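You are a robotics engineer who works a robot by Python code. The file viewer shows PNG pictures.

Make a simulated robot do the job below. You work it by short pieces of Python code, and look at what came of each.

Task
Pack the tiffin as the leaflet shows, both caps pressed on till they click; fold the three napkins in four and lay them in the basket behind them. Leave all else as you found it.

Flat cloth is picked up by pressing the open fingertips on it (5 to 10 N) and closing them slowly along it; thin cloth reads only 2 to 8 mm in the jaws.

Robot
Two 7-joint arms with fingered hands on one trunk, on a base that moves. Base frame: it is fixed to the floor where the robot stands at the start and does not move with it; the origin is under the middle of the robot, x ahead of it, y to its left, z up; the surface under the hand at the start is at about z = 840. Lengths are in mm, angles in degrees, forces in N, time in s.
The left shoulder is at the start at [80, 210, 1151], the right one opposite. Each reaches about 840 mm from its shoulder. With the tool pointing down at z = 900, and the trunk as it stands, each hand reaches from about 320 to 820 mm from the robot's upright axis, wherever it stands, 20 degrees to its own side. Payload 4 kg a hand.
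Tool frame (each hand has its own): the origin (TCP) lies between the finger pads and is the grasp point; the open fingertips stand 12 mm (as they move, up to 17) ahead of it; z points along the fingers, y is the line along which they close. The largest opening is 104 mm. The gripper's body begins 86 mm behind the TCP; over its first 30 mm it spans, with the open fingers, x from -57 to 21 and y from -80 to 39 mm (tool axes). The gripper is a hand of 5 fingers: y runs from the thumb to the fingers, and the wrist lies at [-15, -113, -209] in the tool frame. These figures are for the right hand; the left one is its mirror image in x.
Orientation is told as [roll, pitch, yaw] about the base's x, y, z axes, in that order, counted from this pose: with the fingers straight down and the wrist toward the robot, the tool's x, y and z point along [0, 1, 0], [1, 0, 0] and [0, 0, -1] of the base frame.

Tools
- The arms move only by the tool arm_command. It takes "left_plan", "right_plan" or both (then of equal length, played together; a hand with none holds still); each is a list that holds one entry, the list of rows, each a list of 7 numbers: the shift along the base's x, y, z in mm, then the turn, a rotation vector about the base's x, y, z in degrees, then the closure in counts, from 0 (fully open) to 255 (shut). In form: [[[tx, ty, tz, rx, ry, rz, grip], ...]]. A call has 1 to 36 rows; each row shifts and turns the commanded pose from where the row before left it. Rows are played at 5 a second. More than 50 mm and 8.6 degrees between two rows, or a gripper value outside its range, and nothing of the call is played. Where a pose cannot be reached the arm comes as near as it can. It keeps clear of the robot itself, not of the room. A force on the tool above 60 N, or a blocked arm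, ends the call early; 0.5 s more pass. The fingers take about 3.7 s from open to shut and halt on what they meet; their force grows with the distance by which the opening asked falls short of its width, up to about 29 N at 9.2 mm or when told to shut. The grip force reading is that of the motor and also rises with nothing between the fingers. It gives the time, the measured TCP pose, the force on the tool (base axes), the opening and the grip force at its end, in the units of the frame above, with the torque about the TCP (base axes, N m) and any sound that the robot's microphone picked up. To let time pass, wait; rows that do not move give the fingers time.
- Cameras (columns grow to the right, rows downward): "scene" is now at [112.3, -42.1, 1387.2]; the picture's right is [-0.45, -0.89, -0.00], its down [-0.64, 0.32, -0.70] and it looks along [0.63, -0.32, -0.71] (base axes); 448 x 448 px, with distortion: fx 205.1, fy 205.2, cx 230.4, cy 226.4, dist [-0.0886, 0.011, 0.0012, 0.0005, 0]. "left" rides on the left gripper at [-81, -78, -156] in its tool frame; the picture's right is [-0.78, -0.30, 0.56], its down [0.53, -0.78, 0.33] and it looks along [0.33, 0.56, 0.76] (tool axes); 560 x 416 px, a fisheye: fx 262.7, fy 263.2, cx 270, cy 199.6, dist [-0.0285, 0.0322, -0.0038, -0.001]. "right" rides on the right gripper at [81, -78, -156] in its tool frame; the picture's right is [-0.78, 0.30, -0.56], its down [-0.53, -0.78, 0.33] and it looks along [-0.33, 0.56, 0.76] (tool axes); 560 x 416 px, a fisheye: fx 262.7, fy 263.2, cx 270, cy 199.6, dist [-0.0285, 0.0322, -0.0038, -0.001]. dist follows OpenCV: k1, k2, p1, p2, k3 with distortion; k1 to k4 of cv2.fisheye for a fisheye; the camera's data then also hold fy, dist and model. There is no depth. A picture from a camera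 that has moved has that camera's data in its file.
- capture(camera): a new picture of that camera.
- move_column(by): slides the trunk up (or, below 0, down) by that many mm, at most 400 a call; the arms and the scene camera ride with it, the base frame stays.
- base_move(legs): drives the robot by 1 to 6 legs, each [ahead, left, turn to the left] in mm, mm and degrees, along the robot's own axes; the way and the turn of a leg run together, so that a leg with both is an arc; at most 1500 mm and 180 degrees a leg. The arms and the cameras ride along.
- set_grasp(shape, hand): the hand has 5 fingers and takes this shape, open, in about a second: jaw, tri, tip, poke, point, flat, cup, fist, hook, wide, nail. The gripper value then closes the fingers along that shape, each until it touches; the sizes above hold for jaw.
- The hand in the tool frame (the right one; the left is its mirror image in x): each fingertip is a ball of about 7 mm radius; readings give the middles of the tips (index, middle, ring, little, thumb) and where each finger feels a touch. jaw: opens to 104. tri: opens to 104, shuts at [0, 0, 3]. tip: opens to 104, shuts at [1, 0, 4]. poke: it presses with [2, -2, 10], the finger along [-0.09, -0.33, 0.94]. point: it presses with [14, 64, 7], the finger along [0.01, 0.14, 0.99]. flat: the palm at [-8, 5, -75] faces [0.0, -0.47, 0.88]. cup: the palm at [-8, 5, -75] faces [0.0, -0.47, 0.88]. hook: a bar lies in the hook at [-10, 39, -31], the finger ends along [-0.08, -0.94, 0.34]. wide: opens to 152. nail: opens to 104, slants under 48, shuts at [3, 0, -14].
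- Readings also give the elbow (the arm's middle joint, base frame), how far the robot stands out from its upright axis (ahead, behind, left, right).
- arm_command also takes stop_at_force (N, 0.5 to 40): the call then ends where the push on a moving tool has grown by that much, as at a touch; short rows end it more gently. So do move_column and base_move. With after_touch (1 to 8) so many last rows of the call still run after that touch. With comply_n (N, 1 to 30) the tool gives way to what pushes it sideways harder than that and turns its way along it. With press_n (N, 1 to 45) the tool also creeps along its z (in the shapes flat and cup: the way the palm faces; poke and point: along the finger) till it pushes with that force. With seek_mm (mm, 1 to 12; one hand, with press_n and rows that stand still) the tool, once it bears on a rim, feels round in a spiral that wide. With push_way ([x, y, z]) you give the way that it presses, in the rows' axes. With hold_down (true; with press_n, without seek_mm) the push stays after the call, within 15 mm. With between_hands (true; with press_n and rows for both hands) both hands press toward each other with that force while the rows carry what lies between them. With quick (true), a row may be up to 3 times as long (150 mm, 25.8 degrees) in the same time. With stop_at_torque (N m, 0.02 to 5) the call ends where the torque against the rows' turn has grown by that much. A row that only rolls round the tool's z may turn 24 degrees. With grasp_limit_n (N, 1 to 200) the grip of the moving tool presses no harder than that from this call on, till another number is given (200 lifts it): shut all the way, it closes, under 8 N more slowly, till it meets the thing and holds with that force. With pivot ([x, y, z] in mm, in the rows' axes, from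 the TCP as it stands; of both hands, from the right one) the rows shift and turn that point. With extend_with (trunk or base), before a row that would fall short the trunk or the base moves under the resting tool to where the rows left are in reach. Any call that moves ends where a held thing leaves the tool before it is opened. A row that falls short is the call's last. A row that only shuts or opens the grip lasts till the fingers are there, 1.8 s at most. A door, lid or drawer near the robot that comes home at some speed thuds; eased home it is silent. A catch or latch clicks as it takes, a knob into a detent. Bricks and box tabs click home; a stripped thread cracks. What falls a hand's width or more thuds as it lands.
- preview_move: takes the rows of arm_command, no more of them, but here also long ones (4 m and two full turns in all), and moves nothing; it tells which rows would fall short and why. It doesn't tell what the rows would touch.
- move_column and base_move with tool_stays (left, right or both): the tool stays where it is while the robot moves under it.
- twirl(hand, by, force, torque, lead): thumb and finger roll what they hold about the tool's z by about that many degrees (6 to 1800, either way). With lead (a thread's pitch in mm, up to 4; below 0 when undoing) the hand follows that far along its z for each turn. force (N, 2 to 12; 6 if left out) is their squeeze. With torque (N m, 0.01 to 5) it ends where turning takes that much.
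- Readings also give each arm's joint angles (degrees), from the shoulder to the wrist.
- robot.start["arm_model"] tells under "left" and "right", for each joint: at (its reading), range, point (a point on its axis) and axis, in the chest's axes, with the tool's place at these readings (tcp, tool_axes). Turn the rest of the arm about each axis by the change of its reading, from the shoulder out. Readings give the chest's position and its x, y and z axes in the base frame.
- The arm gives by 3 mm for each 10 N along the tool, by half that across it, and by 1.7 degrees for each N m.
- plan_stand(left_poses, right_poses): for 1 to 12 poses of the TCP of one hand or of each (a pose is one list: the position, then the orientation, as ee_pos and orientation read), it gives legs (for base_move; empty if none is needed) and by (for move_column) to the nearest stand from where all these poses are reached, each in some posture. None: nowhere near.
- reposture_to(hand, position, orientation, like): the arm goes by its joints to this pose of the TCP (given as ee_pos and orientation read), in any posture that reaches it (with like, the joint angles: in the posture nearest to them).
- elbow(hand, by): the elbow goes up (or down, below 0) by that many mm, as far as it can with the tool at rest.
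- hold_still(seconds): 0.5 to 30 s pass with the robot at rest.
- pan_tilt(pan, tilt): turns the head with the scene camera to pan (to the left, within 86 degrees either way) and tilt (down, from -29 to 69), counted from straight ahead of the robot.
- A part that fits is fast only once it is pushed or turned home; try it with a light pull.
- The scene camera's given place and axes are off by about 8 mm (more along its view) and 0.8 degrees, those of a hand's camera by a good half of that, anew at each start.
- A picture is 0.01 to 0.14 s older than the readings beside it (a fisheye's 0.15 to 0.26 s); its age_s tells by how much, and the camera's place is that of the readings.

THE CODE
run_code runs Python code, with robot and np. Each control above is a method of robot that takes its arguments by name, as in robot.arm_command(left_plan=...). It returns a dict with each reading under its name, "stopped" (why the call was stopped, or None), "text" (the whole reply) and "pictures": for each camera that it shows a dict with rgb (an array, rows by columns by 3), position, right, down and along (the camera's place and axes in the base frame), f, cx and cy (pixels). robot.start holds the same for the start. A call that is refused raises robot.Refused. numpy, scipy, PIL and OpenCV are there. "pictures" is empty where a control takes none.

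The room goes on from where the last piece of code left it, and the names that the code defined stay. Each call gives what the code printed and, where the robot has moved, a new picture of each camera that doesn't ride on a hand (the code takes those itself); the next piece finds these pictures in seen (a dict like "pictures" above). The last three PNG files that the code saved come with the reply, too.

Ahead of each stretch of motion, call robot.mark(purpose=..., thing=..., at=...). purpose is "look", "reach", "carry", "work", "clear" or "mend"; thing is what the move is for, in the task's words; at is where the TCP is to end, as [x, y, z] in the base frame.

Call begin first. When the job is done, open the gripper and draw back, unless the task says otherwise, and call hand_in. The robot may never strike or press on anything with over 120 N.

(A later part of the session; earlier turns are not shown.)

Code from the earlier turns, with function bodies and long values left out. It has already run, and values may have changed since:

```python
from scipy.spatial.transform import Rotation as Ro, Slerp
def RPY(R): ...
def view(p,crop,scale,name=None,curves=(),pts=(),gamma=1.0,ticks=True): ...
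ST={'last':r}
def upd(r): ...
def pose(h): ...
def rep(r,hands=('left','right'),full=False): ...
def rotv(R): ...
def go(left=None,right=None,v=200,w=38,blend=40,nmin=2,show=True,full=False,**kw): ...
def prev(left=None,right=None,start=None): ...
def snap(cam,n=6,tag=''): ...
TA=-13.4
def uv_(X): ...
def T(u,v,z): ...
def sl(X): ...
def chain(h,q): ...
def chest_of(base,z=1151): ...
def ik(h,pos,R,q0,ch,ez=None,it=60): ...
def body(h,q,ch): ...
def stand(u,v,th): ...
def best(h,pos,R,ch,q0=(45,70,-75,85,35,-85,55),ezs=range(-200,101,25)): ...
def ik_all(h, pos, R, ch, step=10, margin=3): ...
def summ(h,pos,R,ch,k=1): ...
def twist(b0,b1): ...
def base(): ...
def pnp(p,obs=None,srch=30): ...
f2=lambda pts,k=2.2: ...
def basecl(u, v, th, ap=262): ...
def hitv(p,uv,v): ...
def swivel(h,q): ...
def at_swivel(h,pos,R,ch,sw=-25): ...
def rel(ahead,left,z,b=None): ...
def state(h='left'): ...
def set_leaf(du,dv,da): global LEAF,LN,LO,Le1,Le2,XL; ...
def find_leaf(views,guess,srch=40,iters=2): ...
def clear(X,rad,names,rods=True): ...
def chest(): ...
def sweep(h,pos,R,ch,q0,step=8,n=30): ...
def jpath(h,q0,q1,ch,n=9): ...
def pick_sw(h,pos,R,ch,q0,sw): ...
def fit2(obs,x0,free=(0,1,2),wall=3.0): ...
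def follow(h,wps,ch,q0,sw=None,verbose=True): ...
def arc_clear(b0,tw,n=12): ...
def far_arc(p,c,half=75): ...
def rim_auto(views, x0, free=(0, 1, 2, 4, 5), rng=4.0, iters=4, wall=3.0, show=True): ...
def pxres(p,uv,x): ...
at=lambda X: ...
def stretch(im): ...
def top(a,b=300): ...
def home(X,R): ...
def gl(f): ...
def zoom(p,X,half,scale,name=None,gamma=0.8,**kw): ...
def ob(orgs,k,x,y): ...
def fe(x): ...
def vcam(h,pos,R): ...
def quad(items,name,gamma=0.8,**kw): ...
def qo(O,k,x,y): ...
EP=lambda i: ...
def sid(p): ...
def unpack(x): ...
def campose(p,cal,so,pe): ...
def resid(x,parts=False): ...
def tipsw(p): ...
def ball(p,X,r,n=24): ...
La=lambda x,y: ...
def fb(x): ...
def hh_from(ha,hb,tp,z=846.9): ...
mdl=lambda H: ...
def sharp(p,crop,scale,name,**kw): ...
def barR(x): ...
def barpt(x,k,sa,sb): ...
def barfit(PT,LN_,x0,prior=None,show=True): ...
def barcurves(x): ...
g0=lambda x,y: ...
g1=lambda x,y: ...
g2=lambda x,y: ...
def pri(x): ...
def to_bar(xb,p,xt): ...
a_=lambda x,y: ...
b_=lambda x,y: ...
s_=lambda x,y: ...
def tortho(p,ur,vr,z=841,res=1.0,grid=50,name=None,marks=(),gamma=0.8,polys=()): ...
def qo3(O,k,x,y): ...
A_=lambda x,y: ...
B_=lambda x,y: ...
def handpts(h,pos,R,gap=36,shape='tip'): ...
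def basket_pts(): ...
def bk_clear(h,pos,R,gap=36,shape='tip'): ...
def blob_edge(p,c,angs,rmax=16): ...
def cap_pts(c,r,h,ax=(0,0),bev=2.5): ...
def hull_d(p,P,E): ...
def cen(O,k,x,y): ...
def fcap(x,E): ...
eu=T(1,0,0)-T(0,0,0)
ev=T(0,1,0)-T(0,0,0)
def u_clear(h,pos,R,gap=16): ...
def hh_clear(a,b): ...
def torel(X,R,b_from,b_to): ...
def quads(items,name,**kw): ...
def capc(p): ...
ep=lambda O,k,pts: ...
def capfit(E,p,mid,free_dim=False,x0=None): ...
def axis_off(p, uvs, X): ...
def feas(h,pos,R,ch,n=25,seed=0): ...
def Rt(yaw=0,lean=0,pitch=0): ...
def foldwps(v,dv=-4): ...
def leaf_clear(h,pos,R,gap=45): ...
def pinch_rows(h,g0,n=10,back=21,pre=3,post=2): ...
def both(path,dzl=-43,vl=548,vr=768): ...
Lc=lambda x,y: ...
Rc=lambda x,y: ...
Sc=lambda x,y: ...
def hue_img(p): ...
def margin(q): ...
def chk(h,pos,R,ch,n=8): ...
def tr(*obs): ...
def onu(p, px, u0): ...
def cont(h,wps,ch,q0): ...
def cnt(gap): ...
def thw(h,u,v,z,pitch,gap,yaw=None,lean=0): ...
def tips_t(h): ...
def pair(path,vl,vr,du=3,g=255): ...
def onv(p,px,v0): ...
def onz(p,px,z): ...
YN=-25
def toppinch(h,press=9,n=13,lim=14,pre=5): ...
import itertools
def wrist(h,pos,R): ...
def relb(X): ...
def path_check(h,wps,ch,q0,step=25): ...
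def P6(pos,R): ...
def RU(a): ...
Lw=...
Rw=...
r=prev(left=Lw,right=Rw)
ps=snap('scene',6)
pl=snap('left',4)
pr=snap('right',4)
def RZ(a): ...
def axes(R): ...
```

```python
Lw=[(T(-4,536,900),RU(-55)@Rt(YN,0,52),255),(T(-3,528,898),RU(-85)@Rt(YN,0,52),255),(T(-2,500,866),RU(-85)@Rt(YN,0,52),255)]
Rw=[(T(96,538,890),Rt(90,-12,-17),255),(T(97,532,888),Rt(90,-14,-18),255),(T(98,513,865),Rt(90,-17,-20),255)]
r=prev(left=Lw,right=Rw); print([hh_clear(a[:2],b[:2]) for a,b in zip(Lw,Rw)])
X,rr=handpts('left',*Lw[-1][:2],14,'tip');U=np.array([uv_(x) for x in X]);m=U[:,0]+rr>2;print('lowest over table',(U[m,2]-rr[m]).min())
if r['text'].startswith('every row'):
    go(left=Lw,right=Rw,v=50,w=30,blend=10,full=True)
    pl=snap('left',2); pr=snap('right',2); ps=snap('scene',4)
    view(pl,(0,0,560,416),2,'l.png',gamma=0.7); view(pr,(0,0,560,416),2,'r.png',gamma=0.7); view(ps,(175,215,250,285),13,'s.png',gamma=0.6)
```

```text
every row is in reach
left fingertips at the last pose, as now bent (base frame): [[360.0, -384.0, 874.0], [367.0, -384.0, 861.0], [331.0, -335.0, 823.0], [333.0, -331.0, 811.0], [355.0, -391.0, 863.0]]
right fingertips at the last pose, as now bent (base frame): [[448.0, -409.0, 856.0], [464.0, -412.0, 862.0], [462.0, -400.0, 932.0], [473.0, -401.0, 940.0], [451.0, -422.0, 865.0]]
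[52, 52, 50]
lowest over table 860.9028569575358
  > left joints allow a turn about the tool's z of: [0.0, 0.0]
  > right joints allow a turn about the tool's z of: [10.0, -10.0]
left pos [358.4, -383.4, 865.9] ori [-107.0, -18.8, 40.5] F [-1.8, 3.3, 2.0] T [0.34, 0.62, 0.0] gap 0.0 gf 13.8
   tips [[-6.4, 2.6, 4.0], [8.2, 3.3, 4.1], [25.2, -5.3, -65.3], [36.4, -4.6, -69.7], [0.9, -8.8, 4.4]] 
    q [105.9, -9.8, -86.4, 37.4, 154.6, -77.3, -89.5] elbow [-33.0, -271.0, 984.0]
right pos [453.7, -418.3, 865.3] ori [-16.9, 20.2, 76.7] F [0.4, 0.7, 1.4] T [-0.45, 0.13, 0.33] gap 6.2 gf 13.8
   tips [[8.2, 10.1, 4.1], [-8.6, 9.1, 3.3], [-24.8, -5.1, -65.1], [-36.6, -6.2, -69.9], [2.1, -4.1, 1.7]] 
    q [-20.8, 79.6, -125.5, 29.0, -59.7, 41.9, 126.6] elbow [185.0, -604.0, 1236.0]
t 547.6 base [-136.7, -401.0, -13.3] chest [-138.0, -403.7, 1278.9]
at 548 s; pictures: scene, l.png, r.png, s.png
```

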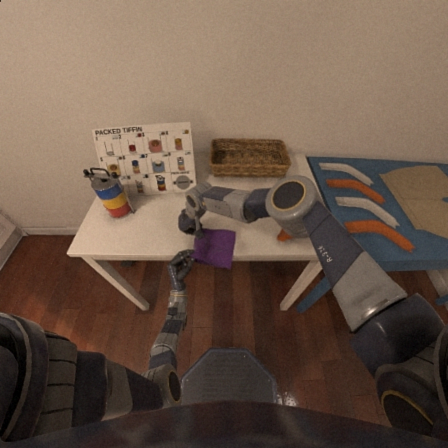

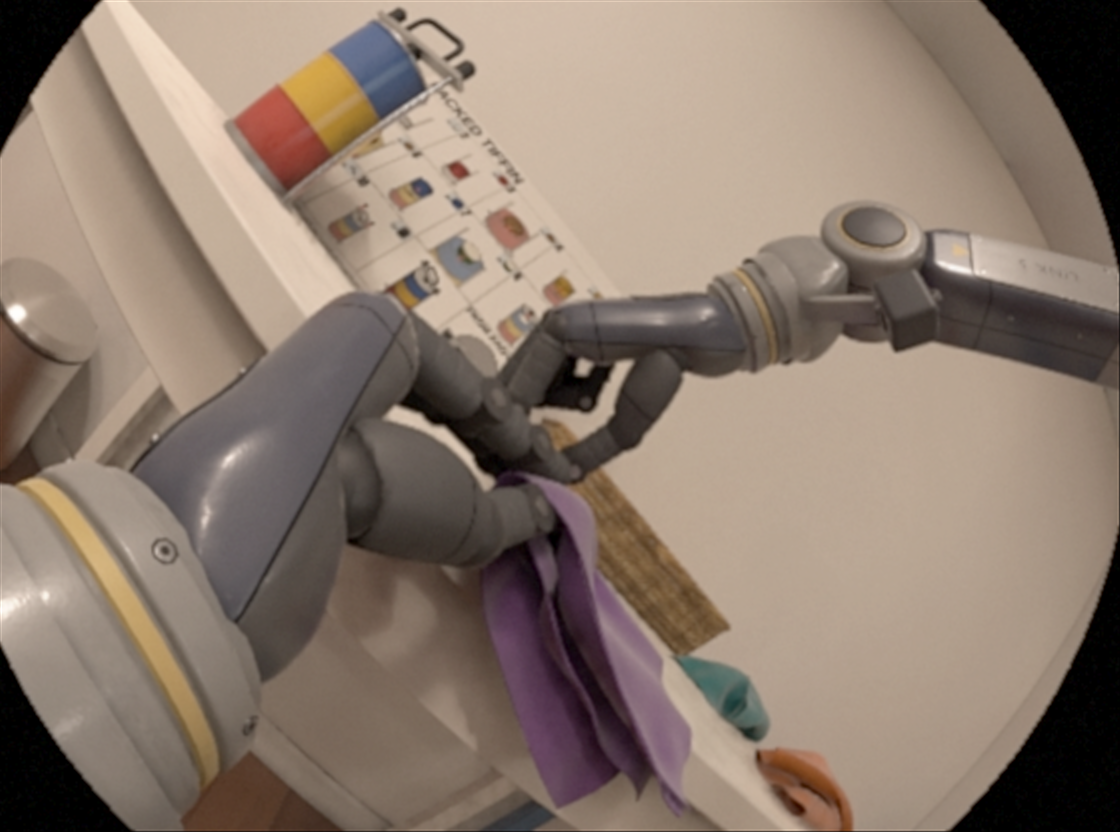

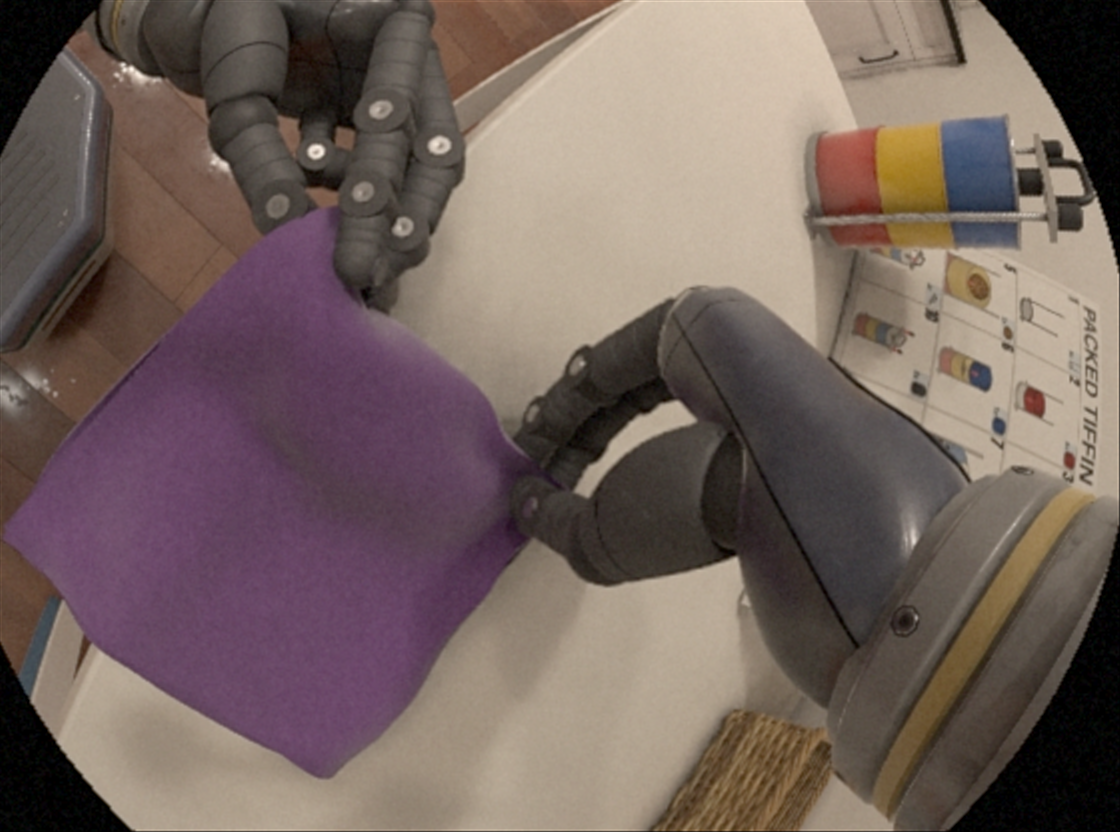

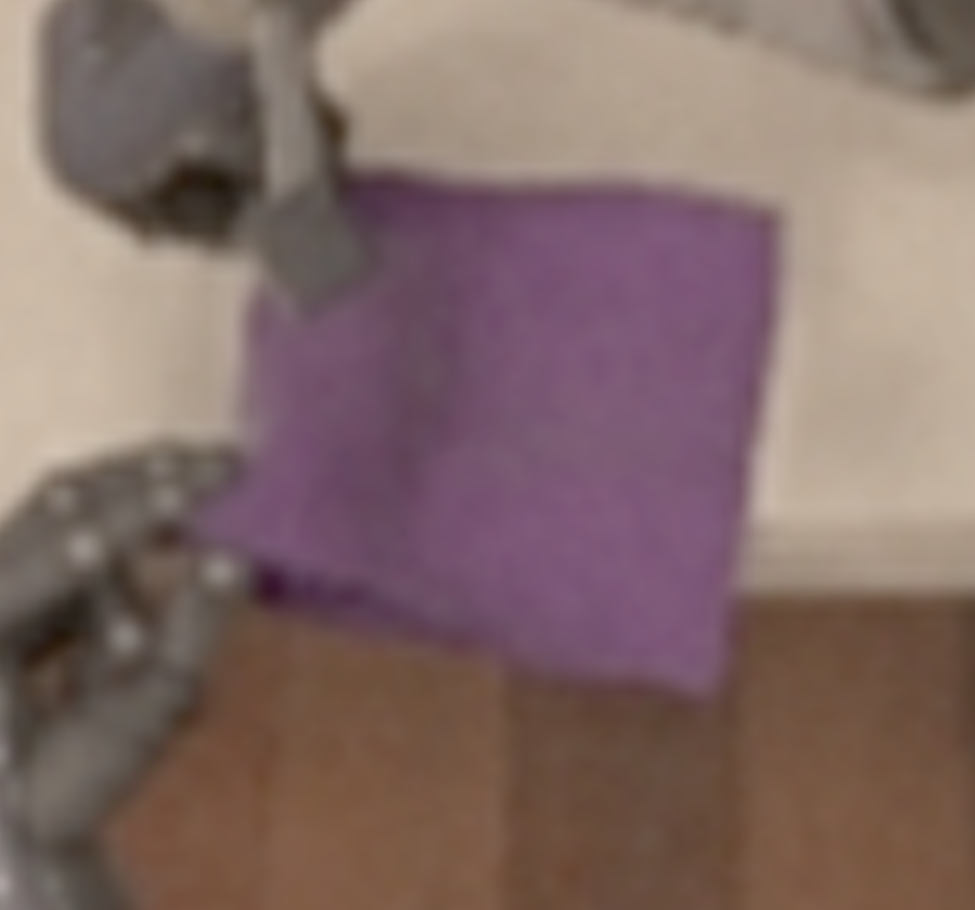

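```python
pl=snap('left',4)
print('top corner',tr((pl,(686/2,806/2)),(pr,(2/2,535/2))),tr((pl,(686/2,806/2)),(ps,(175+718/13,215+692/13))))
print('low',[onu(pl,(558/2,808/2),u) for u in (-10,-20,-30,-40)])
print('2nd',[onu(pl,(638/2,800/2),u) for u in (-20,-30,-40,-50)])
print('scene edge',[onz(ps,(175+x/13,215+y/13),z) for x,y,z in ((560,675,790),(560,675,810),(640,685,790),(640,685,810))])
print(uv_(pl['position']))
view(pl,(225,220,375,416),5,'l.png',gamma=0.6)
```

```text
top corner (array([-41.3, 638.2, 827.2]), [array([1. , 0.4]), array([ 1.1, -0.4])]) (array([-39.8, 639.7, 826.1]), [array([0.2, 0.8]), array([-0.1, -0.2])])
low [array([-10. , 623.7, 777.3]), array([-20. , 615.4, 782.5]), array([-30. , 607.2, 787.6]), array([-40. , 599. , 792.7])]
2nd [array([-20. , 637.9, 808.9]), array([-30. , 628.4, 812.5]), array([-40. , 618.9, 816.1]), array([-50. , 609.4, 819.7])]
scene edge [array([-18.1, 593.8, 790. ]), array([-27.9, 594.8, 810. ]), array([-21.1, 617.5, 790. ]), array([-30.7, 617.9, 810. ])]
[-195.   471.4  872. ]
at 548 s; pictures: l.png
```

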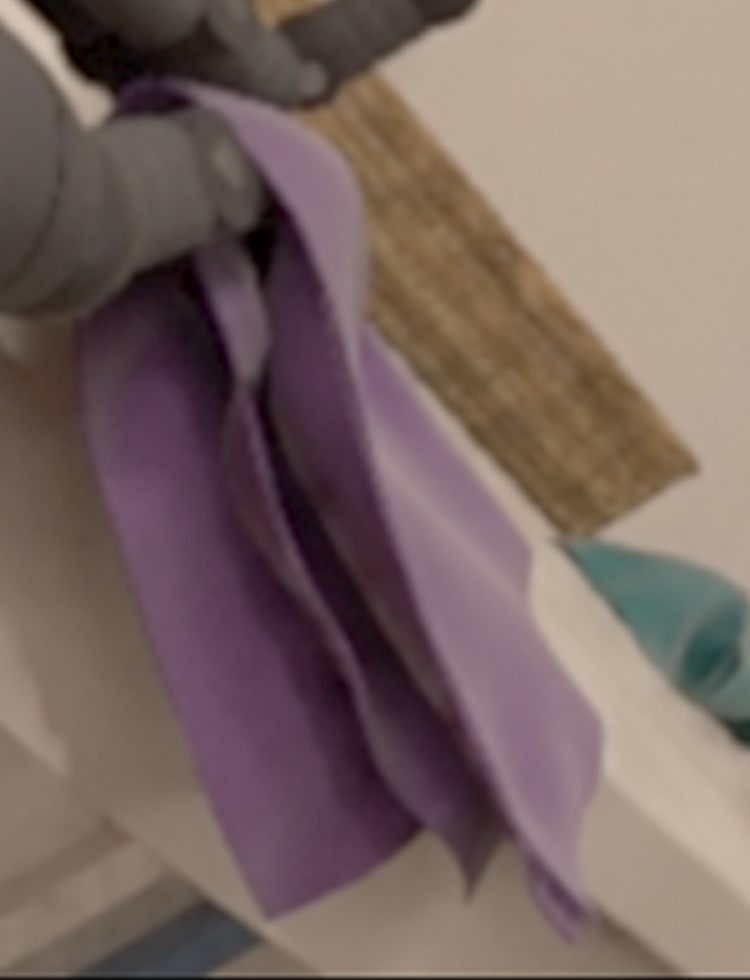

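```python
RLk=RU(-85)@Rt(YN,0,52)
Lw=[(T(-4,499,866),RLk,200),(T(-18,497,866),RLk,185),(T(-55,492,864),RU(-75)@Rt(YN,0,52),175)]
r=prev(left=Lw)
if r['text'].startswith('every row'):
    robot.mark(purpose='clear',thing='purple napkin',at=list(map(float,Lw[-1][0])))
    go(left=Lw,v=40,blend=6,full=True)
    pl=snap('left',2); pr=snap('right',2)
    view(pl,(0,0,560,416),2,'l.png',gamma=0.7); view(pr,(0,0,560,416),2,'r.png',gamma=0.7)
```

```text
every row is in reach
left fingertips at the last pose, as now bent (base frame): [[309.0, -365.0, 872.0], [317.0, -363.0, 860.0], [282.0, -308.0, 830.0], [285.0, -302.0, 819.0], [305.0, -370.0, 860.0]]
  > left joints allow a turn about the tool's z of: [10.0, -30.0]
left pos [308.2, -361.6, 865.3] ori [-100.8, -27.2, 37.9] F [-1.6, 4.5, 1.7] T [0.55, 0.49, -0.21] gap 33.2 gf 0.0
   tips [[-9.7, 23.4, 3.6], [9.2, 23.2, 4.3], [26.1, -6.7, -55.0], [37.1, -7.9, -62.1], [0.1, -25.1, 2.8]] 
    q [75.2, -15.2, -38.2, 48.5, 133.9, -82.2, -87.2] elbow [-70.0, -295.0, 993.0]
t 550.8 base [-136.7, -401.0, -13.3] chest [-138.3, -403.7, 1278.1]
at 551 s; pictures: scene, l.png, r.png
```

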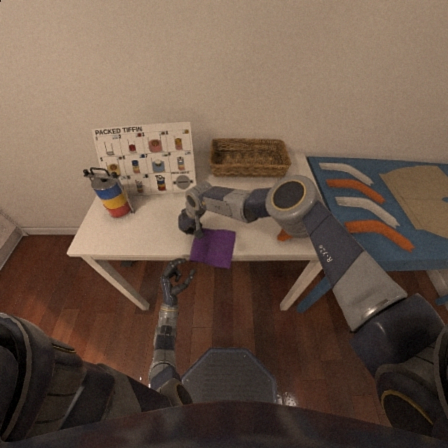

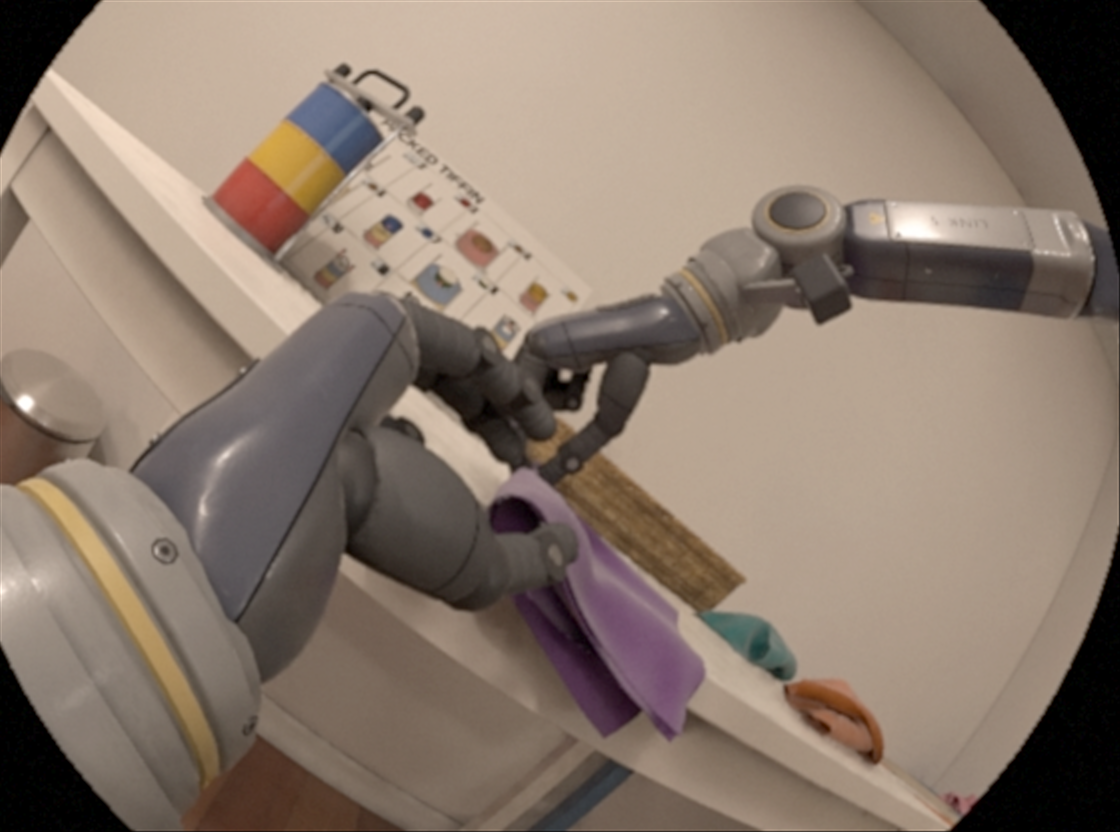

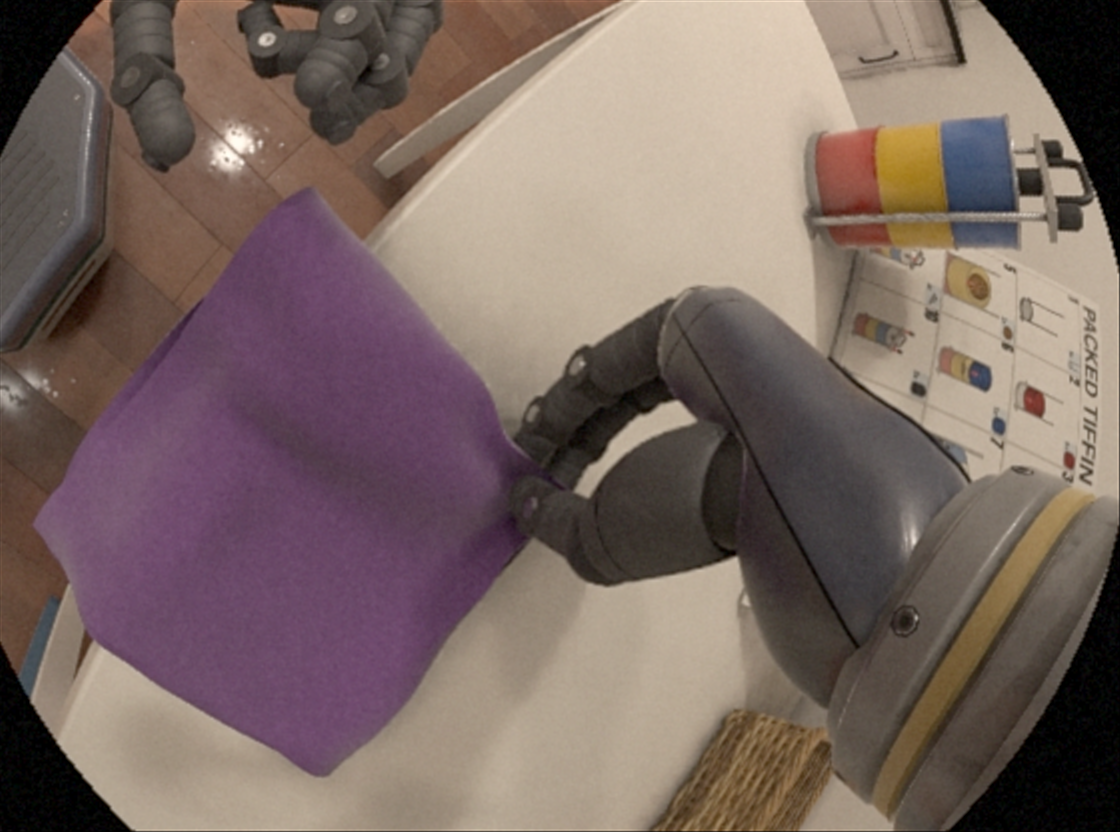

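```python
Rw=[(T(98,512,866),Rt(90,-17,-20),180),(T(95,510,880),Rt(90,-17,-18),165),(T(70,540,950),Rt(75,-12,0),140)]
r=prev(right=Rw)
if r['text'].startswith('every row'):
    go(right=Rw,v=70,blend=8,full=True)
    pl=snap('left',3); pr=snap('right',3); ps=snap('scene',4)
    view(pl,(200,170,420,416),4,'l.png',gamma=0.7); tortho(pr,(-80,160),(440,720),z=850,res=0.3,grid=20,name='o.png'); view(ps,(175,215,250,285),13,'s.png',gamma=0.6)
```

```text
every row is in reach
right fingertips at the last pose, as now bent (base frame): [[418.0, -425.0, 944.0], [432.0, -434.0, 949.0], [426.0, -447.0, 1019.0], [435.0, -453.0, 1026.0], [416.0, -440.0, 948.0]]
  > right joints allow a turn about the tool's z of: [0.0, -70.0]
right pos [419.5, -437.7, 949.6] ori [-11.8, 0.2, 61.6] F [0.1, 0.8, 0.6] T [-0.21, -0.07, 0.11] gap 45.8 gf 0.1
   tips [[8.9, 30.5, 3.7], [-7.9, 29.3, 3.6], [-25.2, -6.4, -54.9], [-37.4, -8.0, -62.4], [-0.7, -31.1, 3.2]] 
    q [-0.3, 97.2, -130.0, 67.3, -60.5, 18.8, 155.0] elbow [173.0, -708.0, 1328.0]
t 555.5 base [-136.7, -401.0, -13.3] chest [-138.4, -404.2, 1278.1]
at 556 s; pictures: scene, l.png, o.png, s.png
```

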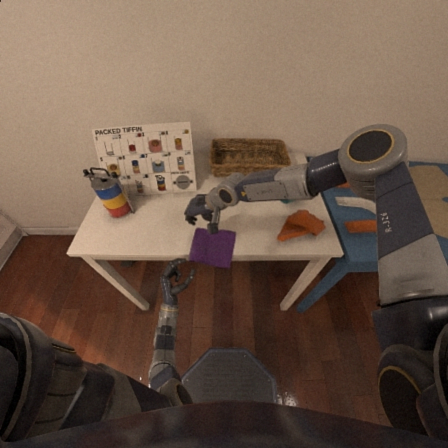

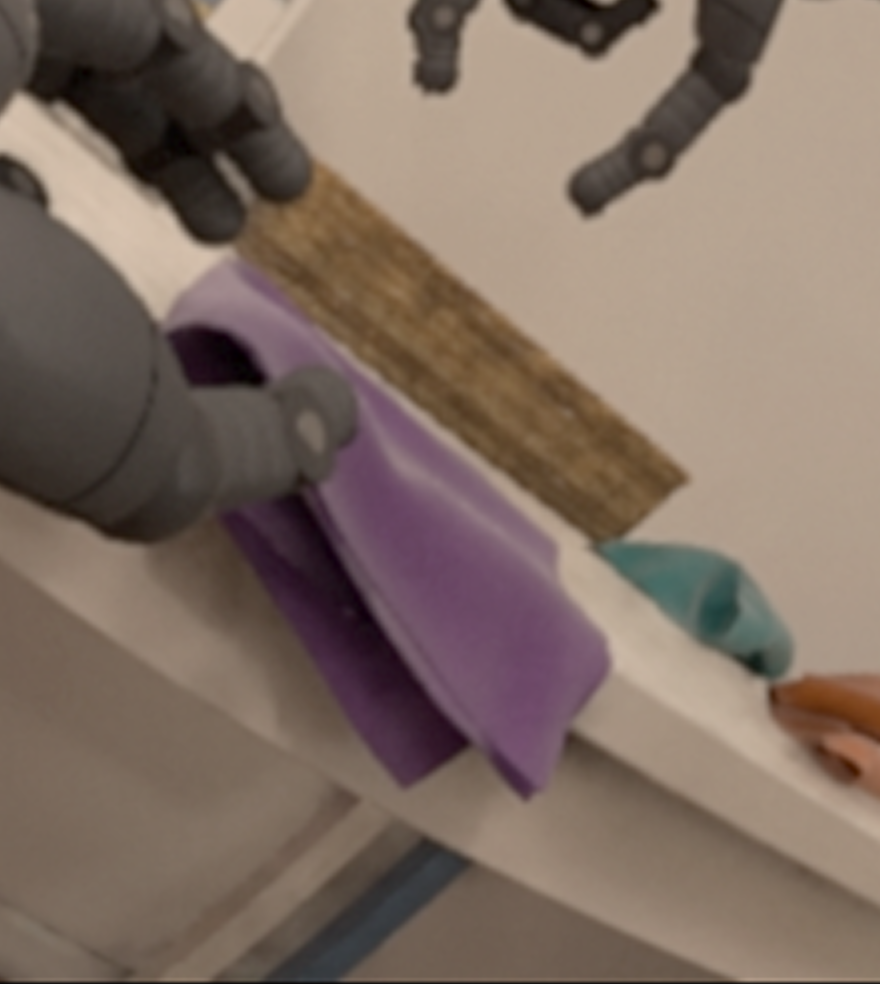

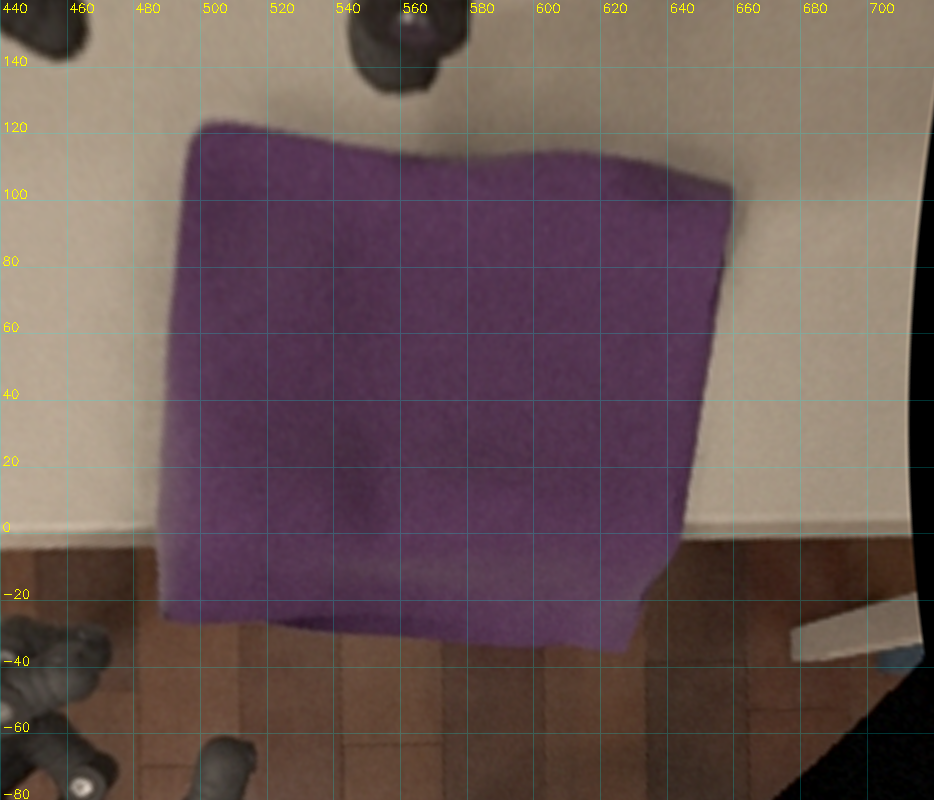

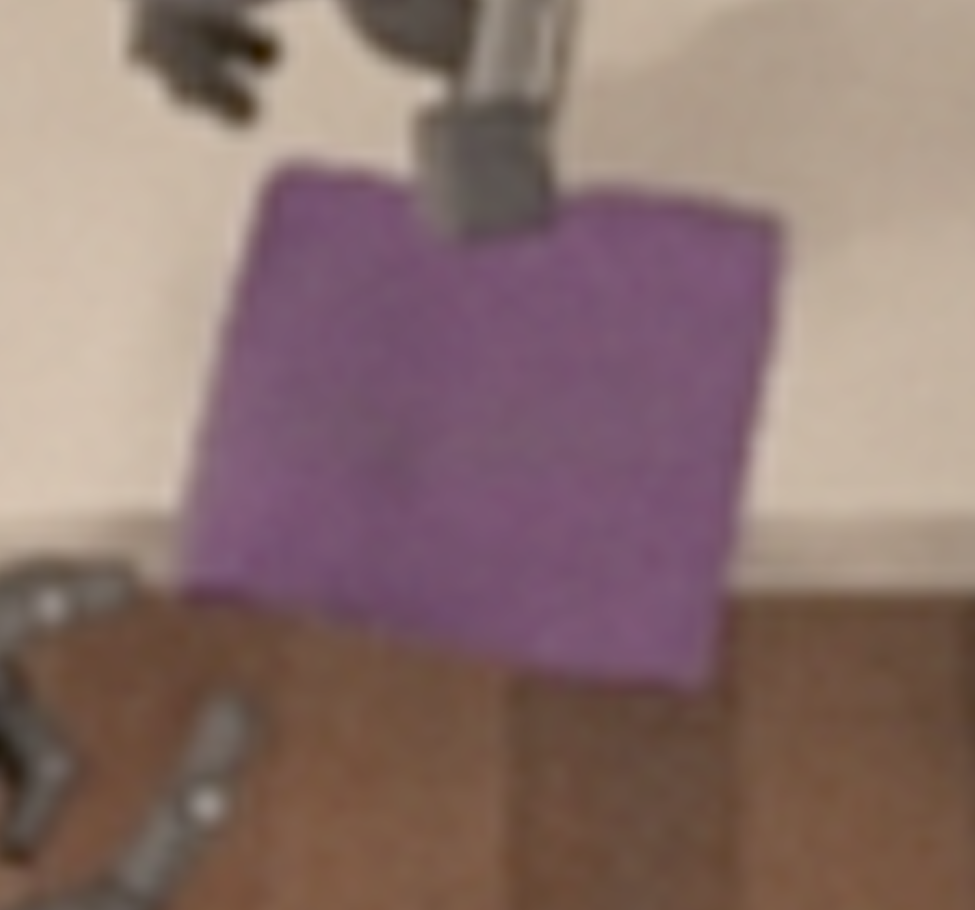

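```python
for yw in (25,30,35,40):
    print(yw,'scoop',[hh_clear((T(0,510,830),Rt(-yw,0,p)),(T(0,600,830),Rt(yw,0,p))) for p in (74,60,45,20)],
      'basket',[(p,bk_clear('left',T(515,765,878),Rt(-yw,0,p),22,'tip'),bk_clear('right',T(515,855,878),Rt(yw,0,p),22,'tip')) for p in (10,17,24)])
def posts(h,pos,R,ch,n=14):
    s=[q for q in feas(h,pos,R,ch,n) if q[1]>10]
    return s
for bu,z in ((-540,1278),(-540,1200),(-480,1278),(-600,1200)):
    ch=chest_of(stand(bu,555,0),z);print(bu,z)
    for h,v,yw in (('left',510,-28),('right',600,28)):
        s=posts(h,T(10,v,815),Rt(yw,0,74),ch); s.sort(key=lambda q:-margin(q))
        print('  ',h,[np.round(q).astype(int).tolist() for q in s[:3]])
```

```text
25 scoop [36, 39, 31, -5] basket [(10, 15, 15), (17, 7, 7), (24, -1, -1)]
30 scoop [65, 60, 54, 23] basket [(10, 17, 17), (17, 9, 9), (24, 1, 1)]
35 scoop [64, 58, 52, 36] basket [(10, 19, 19), (17, 11, 11), (24, 4, 4)]
40 scoop [62, 55, 50, 33] basket [(10, 21, 20), (17, 14, 14), (24, 6, 6)]
-540 1278
   left [[13, 27, -95, 21, 58, 79, 0], [9, 21, -56, 21, 22, 75, 5], [12, 23, -71, 21, 35, 76, 3]]
   right [[10, 21, -56, 20, 22, 75, 5], [13, 27, -95, 20, 58, 79, 0], [12, 23, -71, 20, 35, 76, 3]]
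-540 1200
   left [[50, 15, -85, 54, 15, 54, 3], [-66, 12, 76, 54, -47, 60, 30], [46, 29, -108, 54, 49, 61, -11]]
   right [[50, 16, -86, 54, 15, 54, 3], [-66, 12, 77, 54, -48, 61, 30], [46, 29, -109, 54, 50, 62, -10]]
-480 1278
   left [[40, 19, -104, 36, 42, 75, -6], [40, 10, -77, 36, 12, 71, 2], [17, 35, -143, 36, -78, -93, 168]]
   right [[41, 10, -77, 36, 12, 72, 3], [40, 19, -105, 36, 43, 76, -6], [18, 35, -144, 36, -78, -93, 169]]
-600 1200
   left [[26, 36, -101, 40, 60, 64, -5], [22, 23, -59, 40, 16, 56, 7], [26, 27, -74, 40, 30, 58, 2]]
   right [[22, 23, -60, 40, 16, 56, 7], [-36, 23, 59, 40, -60, 65, 31], [27, 36, -101, 40, 60, 65, -5]]
at 556 s; pictures: none, as the robot has not moved
```

```python
robot.mark(purpose='reach',thing='folded purple napkin',at=list(map(float,T(-20,555,845))))
tw=twist(base(),stand(-590,555,0)); print(tw)
r=upd(robot.base_move(legs=[[float(x) for x in tw]])); rep(r,['left','right'],True)
print(np.round(uv_([*base()[:2],0]),1),base()[2]-TA)
def fkw(h,q,ch):
    p_,Rq,pts,axs=chain(h,q);return ch[0]+ch[1]@p_,ch[1]@Rq,ch[0]+ch[1]@pts[3]
def simj(h,q0,q1,ch,n=9):
    for t in np.linspace(0,1,n):
        q=np.array(q0)*(1-t)+np.array(q1)*t;p,R,el=fkw(h,q,ch);X,rr=handpts(h,p,R,45,'tip');U=np.array([uv_(x) for x in X])
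        print('  ',np.round(uv_(p)),'hand umax',round((U[:,0]+rr).max()),'zmin',round((U[:,2]-rr).min()),'v',round(U[:,1].min()),round(U[:,1].max()),'elbow',np.round(uv_(el)))
ch=chest();TG={}
for h,v,yw in (('right',650,30),('left',470,-30)):
    pos,R=T(-100,v,905),Rt(yw,0,68)
    q,e=ik(h,pos,R,[35,28,-75,55,20,45,5],ch,None,100); TG[h]=(pos,R,q);print(h,np.round(q),e)
    simj(h,ST['last'][h+'_joint angles'],q,ch)
```

```text
[-110.3   78.4   -0.1]
left pos [216.8, -258.6, 865.4] ori [-100.9, -27.2, 37.9] F [-1.9, 4.5, 1.2] T [0.42, 0.45, -0.18] gap 33.3 gf 0.0
   tips [[-9.7, 23.4, 3.6], [9.2, 23.2, 4.3], [26.1, -6.7, -55.0], [37.1, -7.9, -62.1], [0.1, -25.1, 2.8]] 
    q [75.3, -15.1, -38.7, 48.2, 134.2, -82.1, -87.3] elbow [-161.0, -191.0, 993.0]
right pos [327.6, -333.0, 949.8] ori [-11.9, 0.2, 61.6] F [-0.1, 1.3, 0.9] T [-0.21, 0.12, 0.13] gap 45.9 gf 0.0
   tips [[8.9, 30.5, 3.7], [-7.9, 29.3, 3.6], [-25.2, -6.4, -54.9], [-37.4, -8.0, -62.4], [-0.7, -31.1, 3.2]] 
    q [-0.4, 97.2, -130.1, 67.3, -60.5, 18.8, 155.1] elbow [82.0, -604.0, 1329.0]
t 557.4 base [-233.0, -302.6, -13.2] chest [-230.3, -300.3, 1278.0]
[-596.1  559.9    0. ] 0.20000000000000107
right [  98.   22. -127.   74.    8.   44.   11.] 0.011377000418778191
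   [-45. 458. 951.] hand umax 0 zmin 940 v 418 559 elbow [-220.  778. 1329.]
   [-68. 550. 877.] hand umax -11 zmin 863 v 509 644 elbow [-226.  842. 1280.]
   [-113.  611.  822.] hand umax -44 zmin 810 v 572 719 elbow [-252.  901. 1231.]
   [-162.  638.  789.] hand umax -86 zmin 777 v 602 775 elbow [-297.  947. 1183.]
   [-198.  637.  778.] hand umax -123 zmin 760 v 605 810 elbow [-354.  975. 1138.]
   [-209.  621.  787.] hand umax -145 zmin 763 v 596 823 elbow [-415.  981. 1096.]
   [-191.  607.  814.] hand umax -147 zmin 785 v 587 817 elbow [-473.  966. 1060.]
   [-151.  613.  856.] hand umax -129 zmin 822 v 600 801 elbow [-520.  933. 1029.]
   [-100.  650.  905.] hand umax -80 zmin 833 v 643 781 elbow [-549.  885. 1005.]
left [  98.   21. -127.   74.    8.   44.   10.] 0.010445681649768924
   [-170.  412.  866.] hand umax -144 zmin 721 v 321 434 elbow [-552.  433.  992.]
   [-139.  456.  822.] hand umax -105 zmin 742 v 325 472 elbow [-546.  409.  985.]
   [-127.  468.  767.] hand umax -85 zmin 744 v 313 479 elbow [-540.  384.  980.]
   [-116.  441.  721.] hand umax -72 zmin 709 v 307 450 elbow [-537.  358.  978.]
   [-96. 393. 706.] hand umax -53 zmin 691 v 303 404 elbow [-536.  331.  978.]
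   [-66. 353. 730.] hand umax -27 zmin 710 v 281 411 elbow [-536.  305.  980.]
   [-42. 349. 786.] hand umax -10 zmin 759 v 290 422 elbow [-539.  279.  985.]
   [-47. 393. 852.] hand umax -19 zmin 819 v 330 438 elbow [-543.  253.  992.]
   [-100.  470.  905.] hand umax -80 zmin 834 v 339 477 elbow [-549.  229. 1002.]
at 557 s; pictures: scene
```

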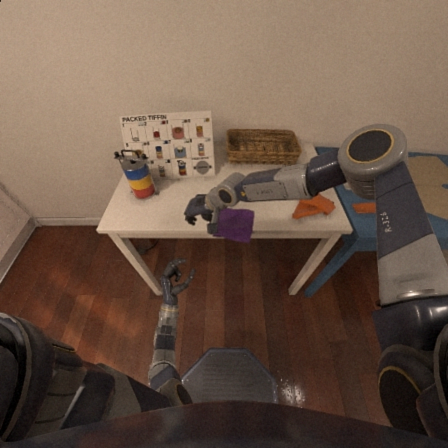

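```python
def evalj(h,q0,q1,ch):
    P=[];worst=1e9
    for t in np.linspace(0,1,11):
        q=np.array(q0)*(1-t)+np.array(q1)*t;p,R,el=fkw(h,q,ch);P.append(p)
        X,rr=handpts(h,p,R,45,'tip');U=np.array([uv_(x) for x in X])
        d=np.hypot(np.maximum(-45-U[:,0],0),np.maximum(U[:,2]-880,0))-rr;worst=min(worst,d.min())
    P=np.array(P);a,b=P[0],P[-1];dd=(b-a)/np.linalg.norm(b-a)
    dev=max(np.linalg.norm((p-a)-dd*np.clip((p-a)@dd,0,np.linalg.norm(b-a))) for p in P)
    return round(min(a[2],b[2])-P[:,2].min()),round(dev),round(worst)
for h,vs,yw in (('right',(650,),30),('left',(470,),-30)):
    q0=ST['last'][h+'_joint angles'];out=[]
    for u,z,p in itertools.product((-100,-150),(905,980,1040),(45,60,70)):
        pos,R=T(u,vs[0],z),Rt(yw,0,p)
        q,e=ik(h,pos,R,[55,35,-90,70,20,30,5],ch,None,100)
        if e>1: continue
        for qq in sweep(h,pos,R,ch,q,14,7):
            if qq[1]<15 or margin(qq)<15: continue
            s,dev,w=evalj(h,q0,qq,ch)
            out.append((s,dev,w,(u,z,p),np.round(qq).astype(int).tolist()))
    out=[o for o in out if o[0]<45 and o[1]<190]
    out.sort(key=lambda o:o[1]-o[2]); print(h,len(out))
    for o in out[:8]: print('  ',o)
```

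```text
right 1
   (39, 96, 28, (-100, 905, 45), [73, 49, -130, 94, 88, 26, -42])
left 28
   (0, 65, 23, (-100, 1040, 45), [90, 29, -110, 116, 29, -22, -1])
   (0, 73, 16, (-100, 1040, 45), [87, 33, -110, 116, 22, -20, 10])
   (0, 81, 7, (-100, 1040, 45), [85, 37, -110, 116, 14, -19, 20])
   (12, 73, -10, (-100, 905, 45), [74, 45, -128, 94, 88, 22, -46])
   (17, 74, -9, (-100, 905, 45), [80, 40, -127, 94, 80, 16, -44])
   (25, 76, -10, (-100, 905, 45), [85, 36, -126, 94, 70, 11, -39])
   (35, 81, -10, (-100, 905, 45), [88, 34, -125, 94, 60, 8, -31])
   (10, 90, -1, (-100, 1040, 45), [83, 40, -111, 116, 6, -18, 31])
at 557 s; pictures: none, as the robot has not moved
```

```python
def repost(h,pos,R,like):
    r=upd(robot.reposture_to(hand=h,position=[float(x) for x in pos],orientation=[float(x) for x in RPY(R)],like=[float(x) for x in like])); rep(r,[h],True); return r
try:
    repost('right',T(-100,650,905),Rt(30,0,45),[73,49,-130,94,88,26,-42])
    repost('left',T(-100,470,905),Rt(-30,0,45),[80,40,-127,94,80,16,-44])
    r=upd(robot.move_column(by=-70)); rep(r,['left','right'],True)
except robot.Refused as e: print('refused',e)
pl=snap('left',3); pr=snap('right',3)
view(pl,(0,0,560,416),2,'l.png',gamma=0.7); view(pr,(0,0,560,416),2,'r.png',gamma=0.7)
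```

```text
right pos [228.7, -505.5, 905.0] ori [-0.1, -44.8, 16.8] F [-0.4, 2.7, 0.4] T [-0.25, 0.11, -0.06] gap 45.9 gf 0.0
   tips [[8.9, 30.5, 3.7], [-7.9, 29.3, 3.6], [-25.2, -6.4, -54.9], [-37.4, -8.0, -62.4], [-0.7, -31.1, 3.2]] 
    q [75.3, 46.6, -129.1, 94.4, 86.6, 22.6, -43.9] elbow [-214.0, -750.0, 1081.0]
t 562.3 base [-232.9, -302.6, -13.3] chest [-231.1, -301.6, 1278.1]
left pos [270.6, -329.8, 905.0] ori [-0.1, -44.8, -43.3] F [-0.8, 3.2, 1.5] T [0.08, 0.19, -0.1] gap 33.3 gf 0.1
   tips [[-9.7, 23.4, 3.6], [9.2, 23.2, 4.3], [26.1, -6.7, -55.0], [37.1, -7.9, -62.1], [0.1, -25.1, 2.8]] 
    q [82.1, 39.5, -126.8, 94.3, 77.0, 14.7, -42.0] elbow [-49.0, 78.0, 1055.0]
t 566.0 base [-232.9, -302.6, -13.3] chest [-230.7, -301.0, 1278.7]
left pos [270.2, -330.0, 835.2] ori [-0.2, -44.9, -43.2] F [-0.3, 2.9, 2.8] T [0.22, 0.34, -0.25] gap 33.3 gf 0.2
   tips [[-9.7, 23.4, 3.6], [9.2, 23.2, 4.3], [26.1, -6.7, -55.0], [37.1, -7.9, -62.1], [0.1, -25.1, 2.8]] 
    q [82.1, 39.5, -126.9, 94.2, 77.1, 14.8, -42.0] elbow [-49.0, 78.0, 985.0]
right pos [228.6, -504.5, 835.0] ori [-0.2, -44.8, 16.8] F [-0.3, 2.6, 0.4] T [-0.24, 0.09, -0.06] gap 45.9 gf 0.1
   tips [[8.9, 30.5, 3.7], [-7.9, 29.3, 3.6], [-25.2, -6.4, -54.9], [-37.4, -8.0, -62.4], [-0.7, -31.1, 3.2]] 
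    q [75.3, 46.5, -129.2, 94.2, 86.4, 22.7, -43.9] elbow [-214.0, -750.0, 1011.0]
t 567.4 base [-232.9, -302.6, -13.3] chest [-231.0, -300.9, 1208.8]
at 567 s; pictures: scene, l.png, r.png
```

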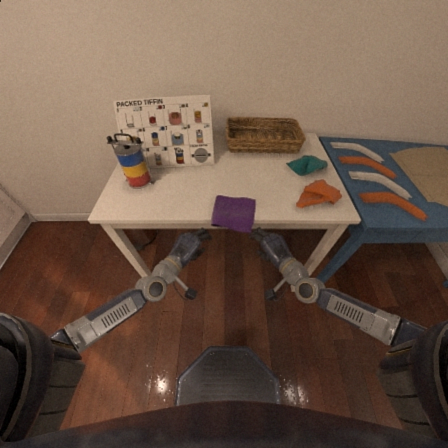

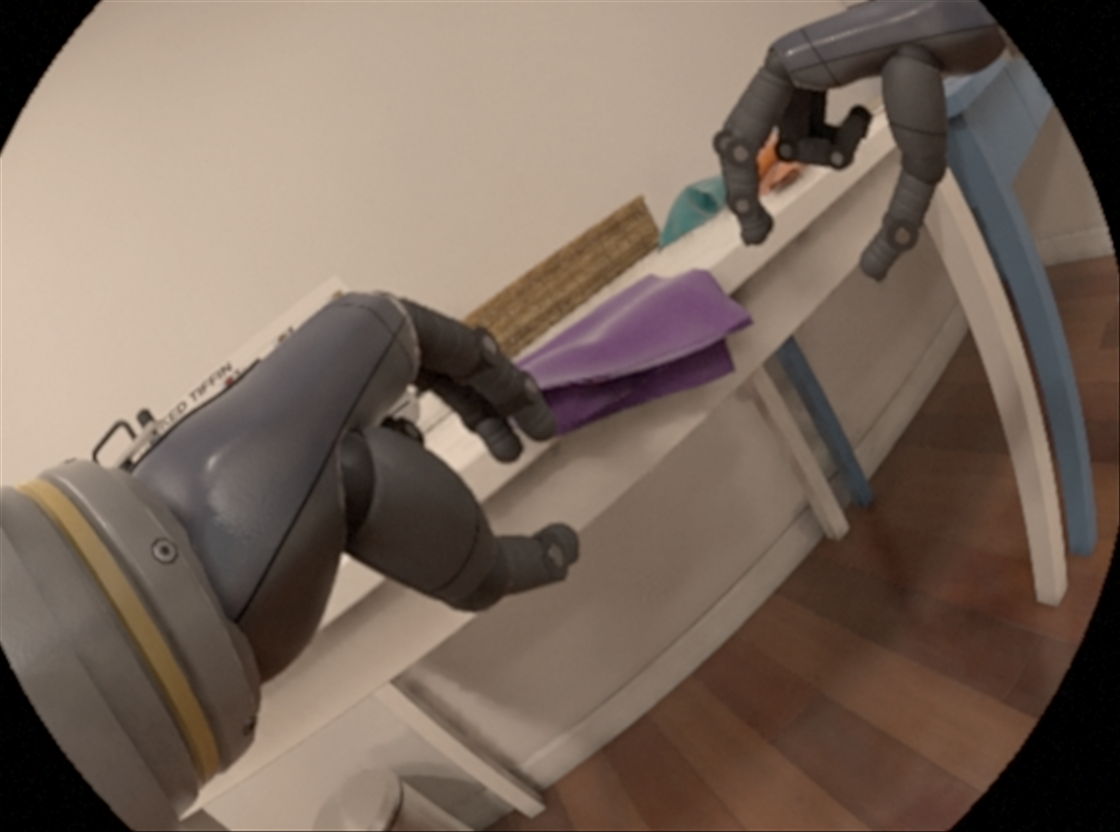

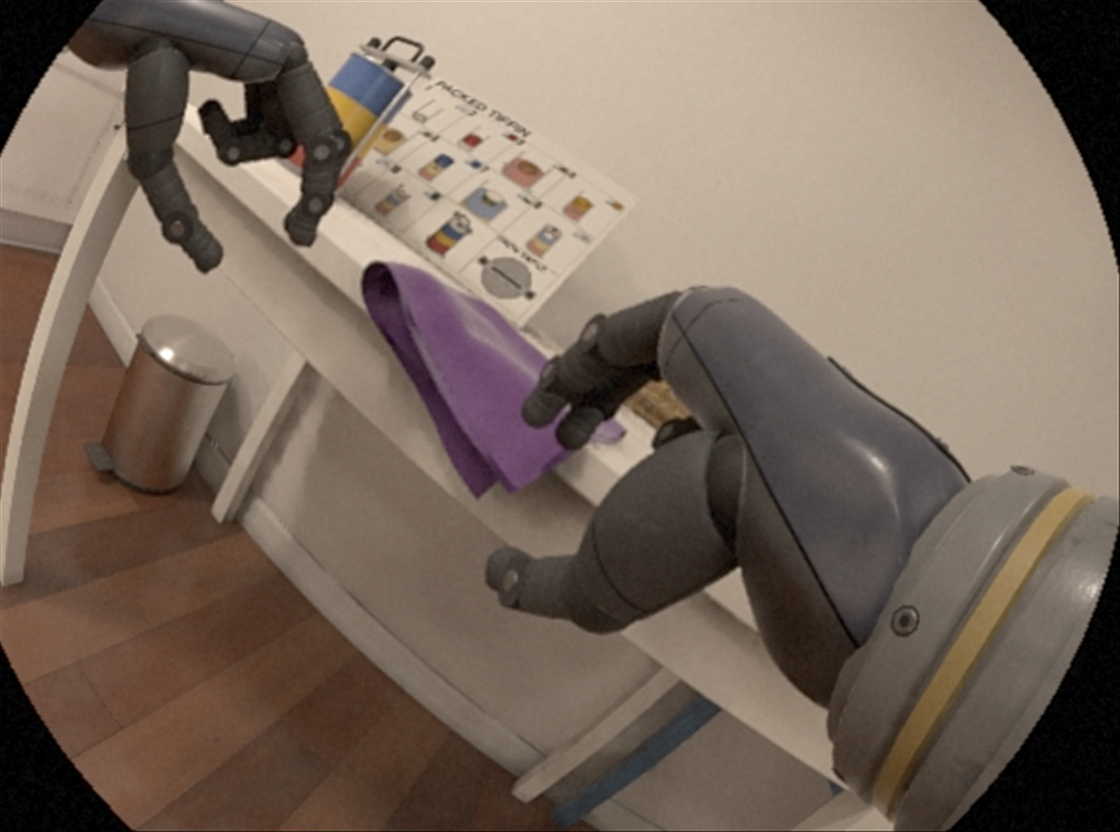

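```python
print('low corner',tr((pl,(734/2,371/2)),(pr,(477/2,498/2))))
print('top corner',tr((pl,(752/2,321/2)),(pr,(513/2,492/2))))
print('table edge',onz(pl,(230,235),841),onz(pl,(400,108),841),onz(pr,(150,108),841),onz(pr,(310,239),841))
for v in (490,500,510,520,540): print(v,'low edge',[onv(pr,(x/2,y/2),v) for x,y in ((362,295),(378,328),(400,365))])
print('low edge L cam',[onu(pl,(570/2,430/2),u) for u in (-10,-20,-30)],[onu(pl,(650/2,400/2),u) for u in (-10,-20,-30)])
view(pl,(240,110,400,240),6,'l.png',gamma=0.6); view(pr,(165,115,325,265),6,'r.png',gamma=0.6)
```

```text
low corner (array([ -3.7, 619.9, 779.9]), [array([-0.5, -0.5]), array([-0.5,  0.6])])
top corner (array([-27.7, 636.3, 804.7]), [array([-0.6, -0.7]), array([-0.7,  0.9])])
table edge [ -6.2 449.1 841. ] [-61.7 686.1 841. ] [ -1.1 398.4 841. ] [  3.6 674.6 841. ]
490 low edge [array([-12.5, 490. , 830.1]), array([ 28. , 490. , 810.8]), array([ 92.8, 490. , 782.9])]
500 low edge [array([-28.1, 500. , 833.7]), array([ 10.1, 500. , 815.5]), array([ 71.1, 500. , 789.2])]
510 low edge [array([-43.7, 510. , 837.2]), array([ -7.9, 510. , 820.1]), array([ 49.3, 510. , 795.5])]
520 low edge [array([-59.4, 520. , 840.8]), array([-25.8, 520. , 824.8]), array([ 27.6, 520. , 801.8])]
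540 low edge [array([-90.6, 540. , 847.9]), array([-61.8, 540. , 834.1]), array([-15.8, 540. , 814.3])]
low edge L cam [array([-10. , 509.9, 820.6]), array([-20. , 508.1, 823. ]), array([-30. , 506.2, 825.4])] [array([-10. , 558.4, 803.7]), array([-20. , 554.8, 806.7]), array([-30. , 551.2, 809.8])]
at 567 s; pictures: l.png, r.png
```

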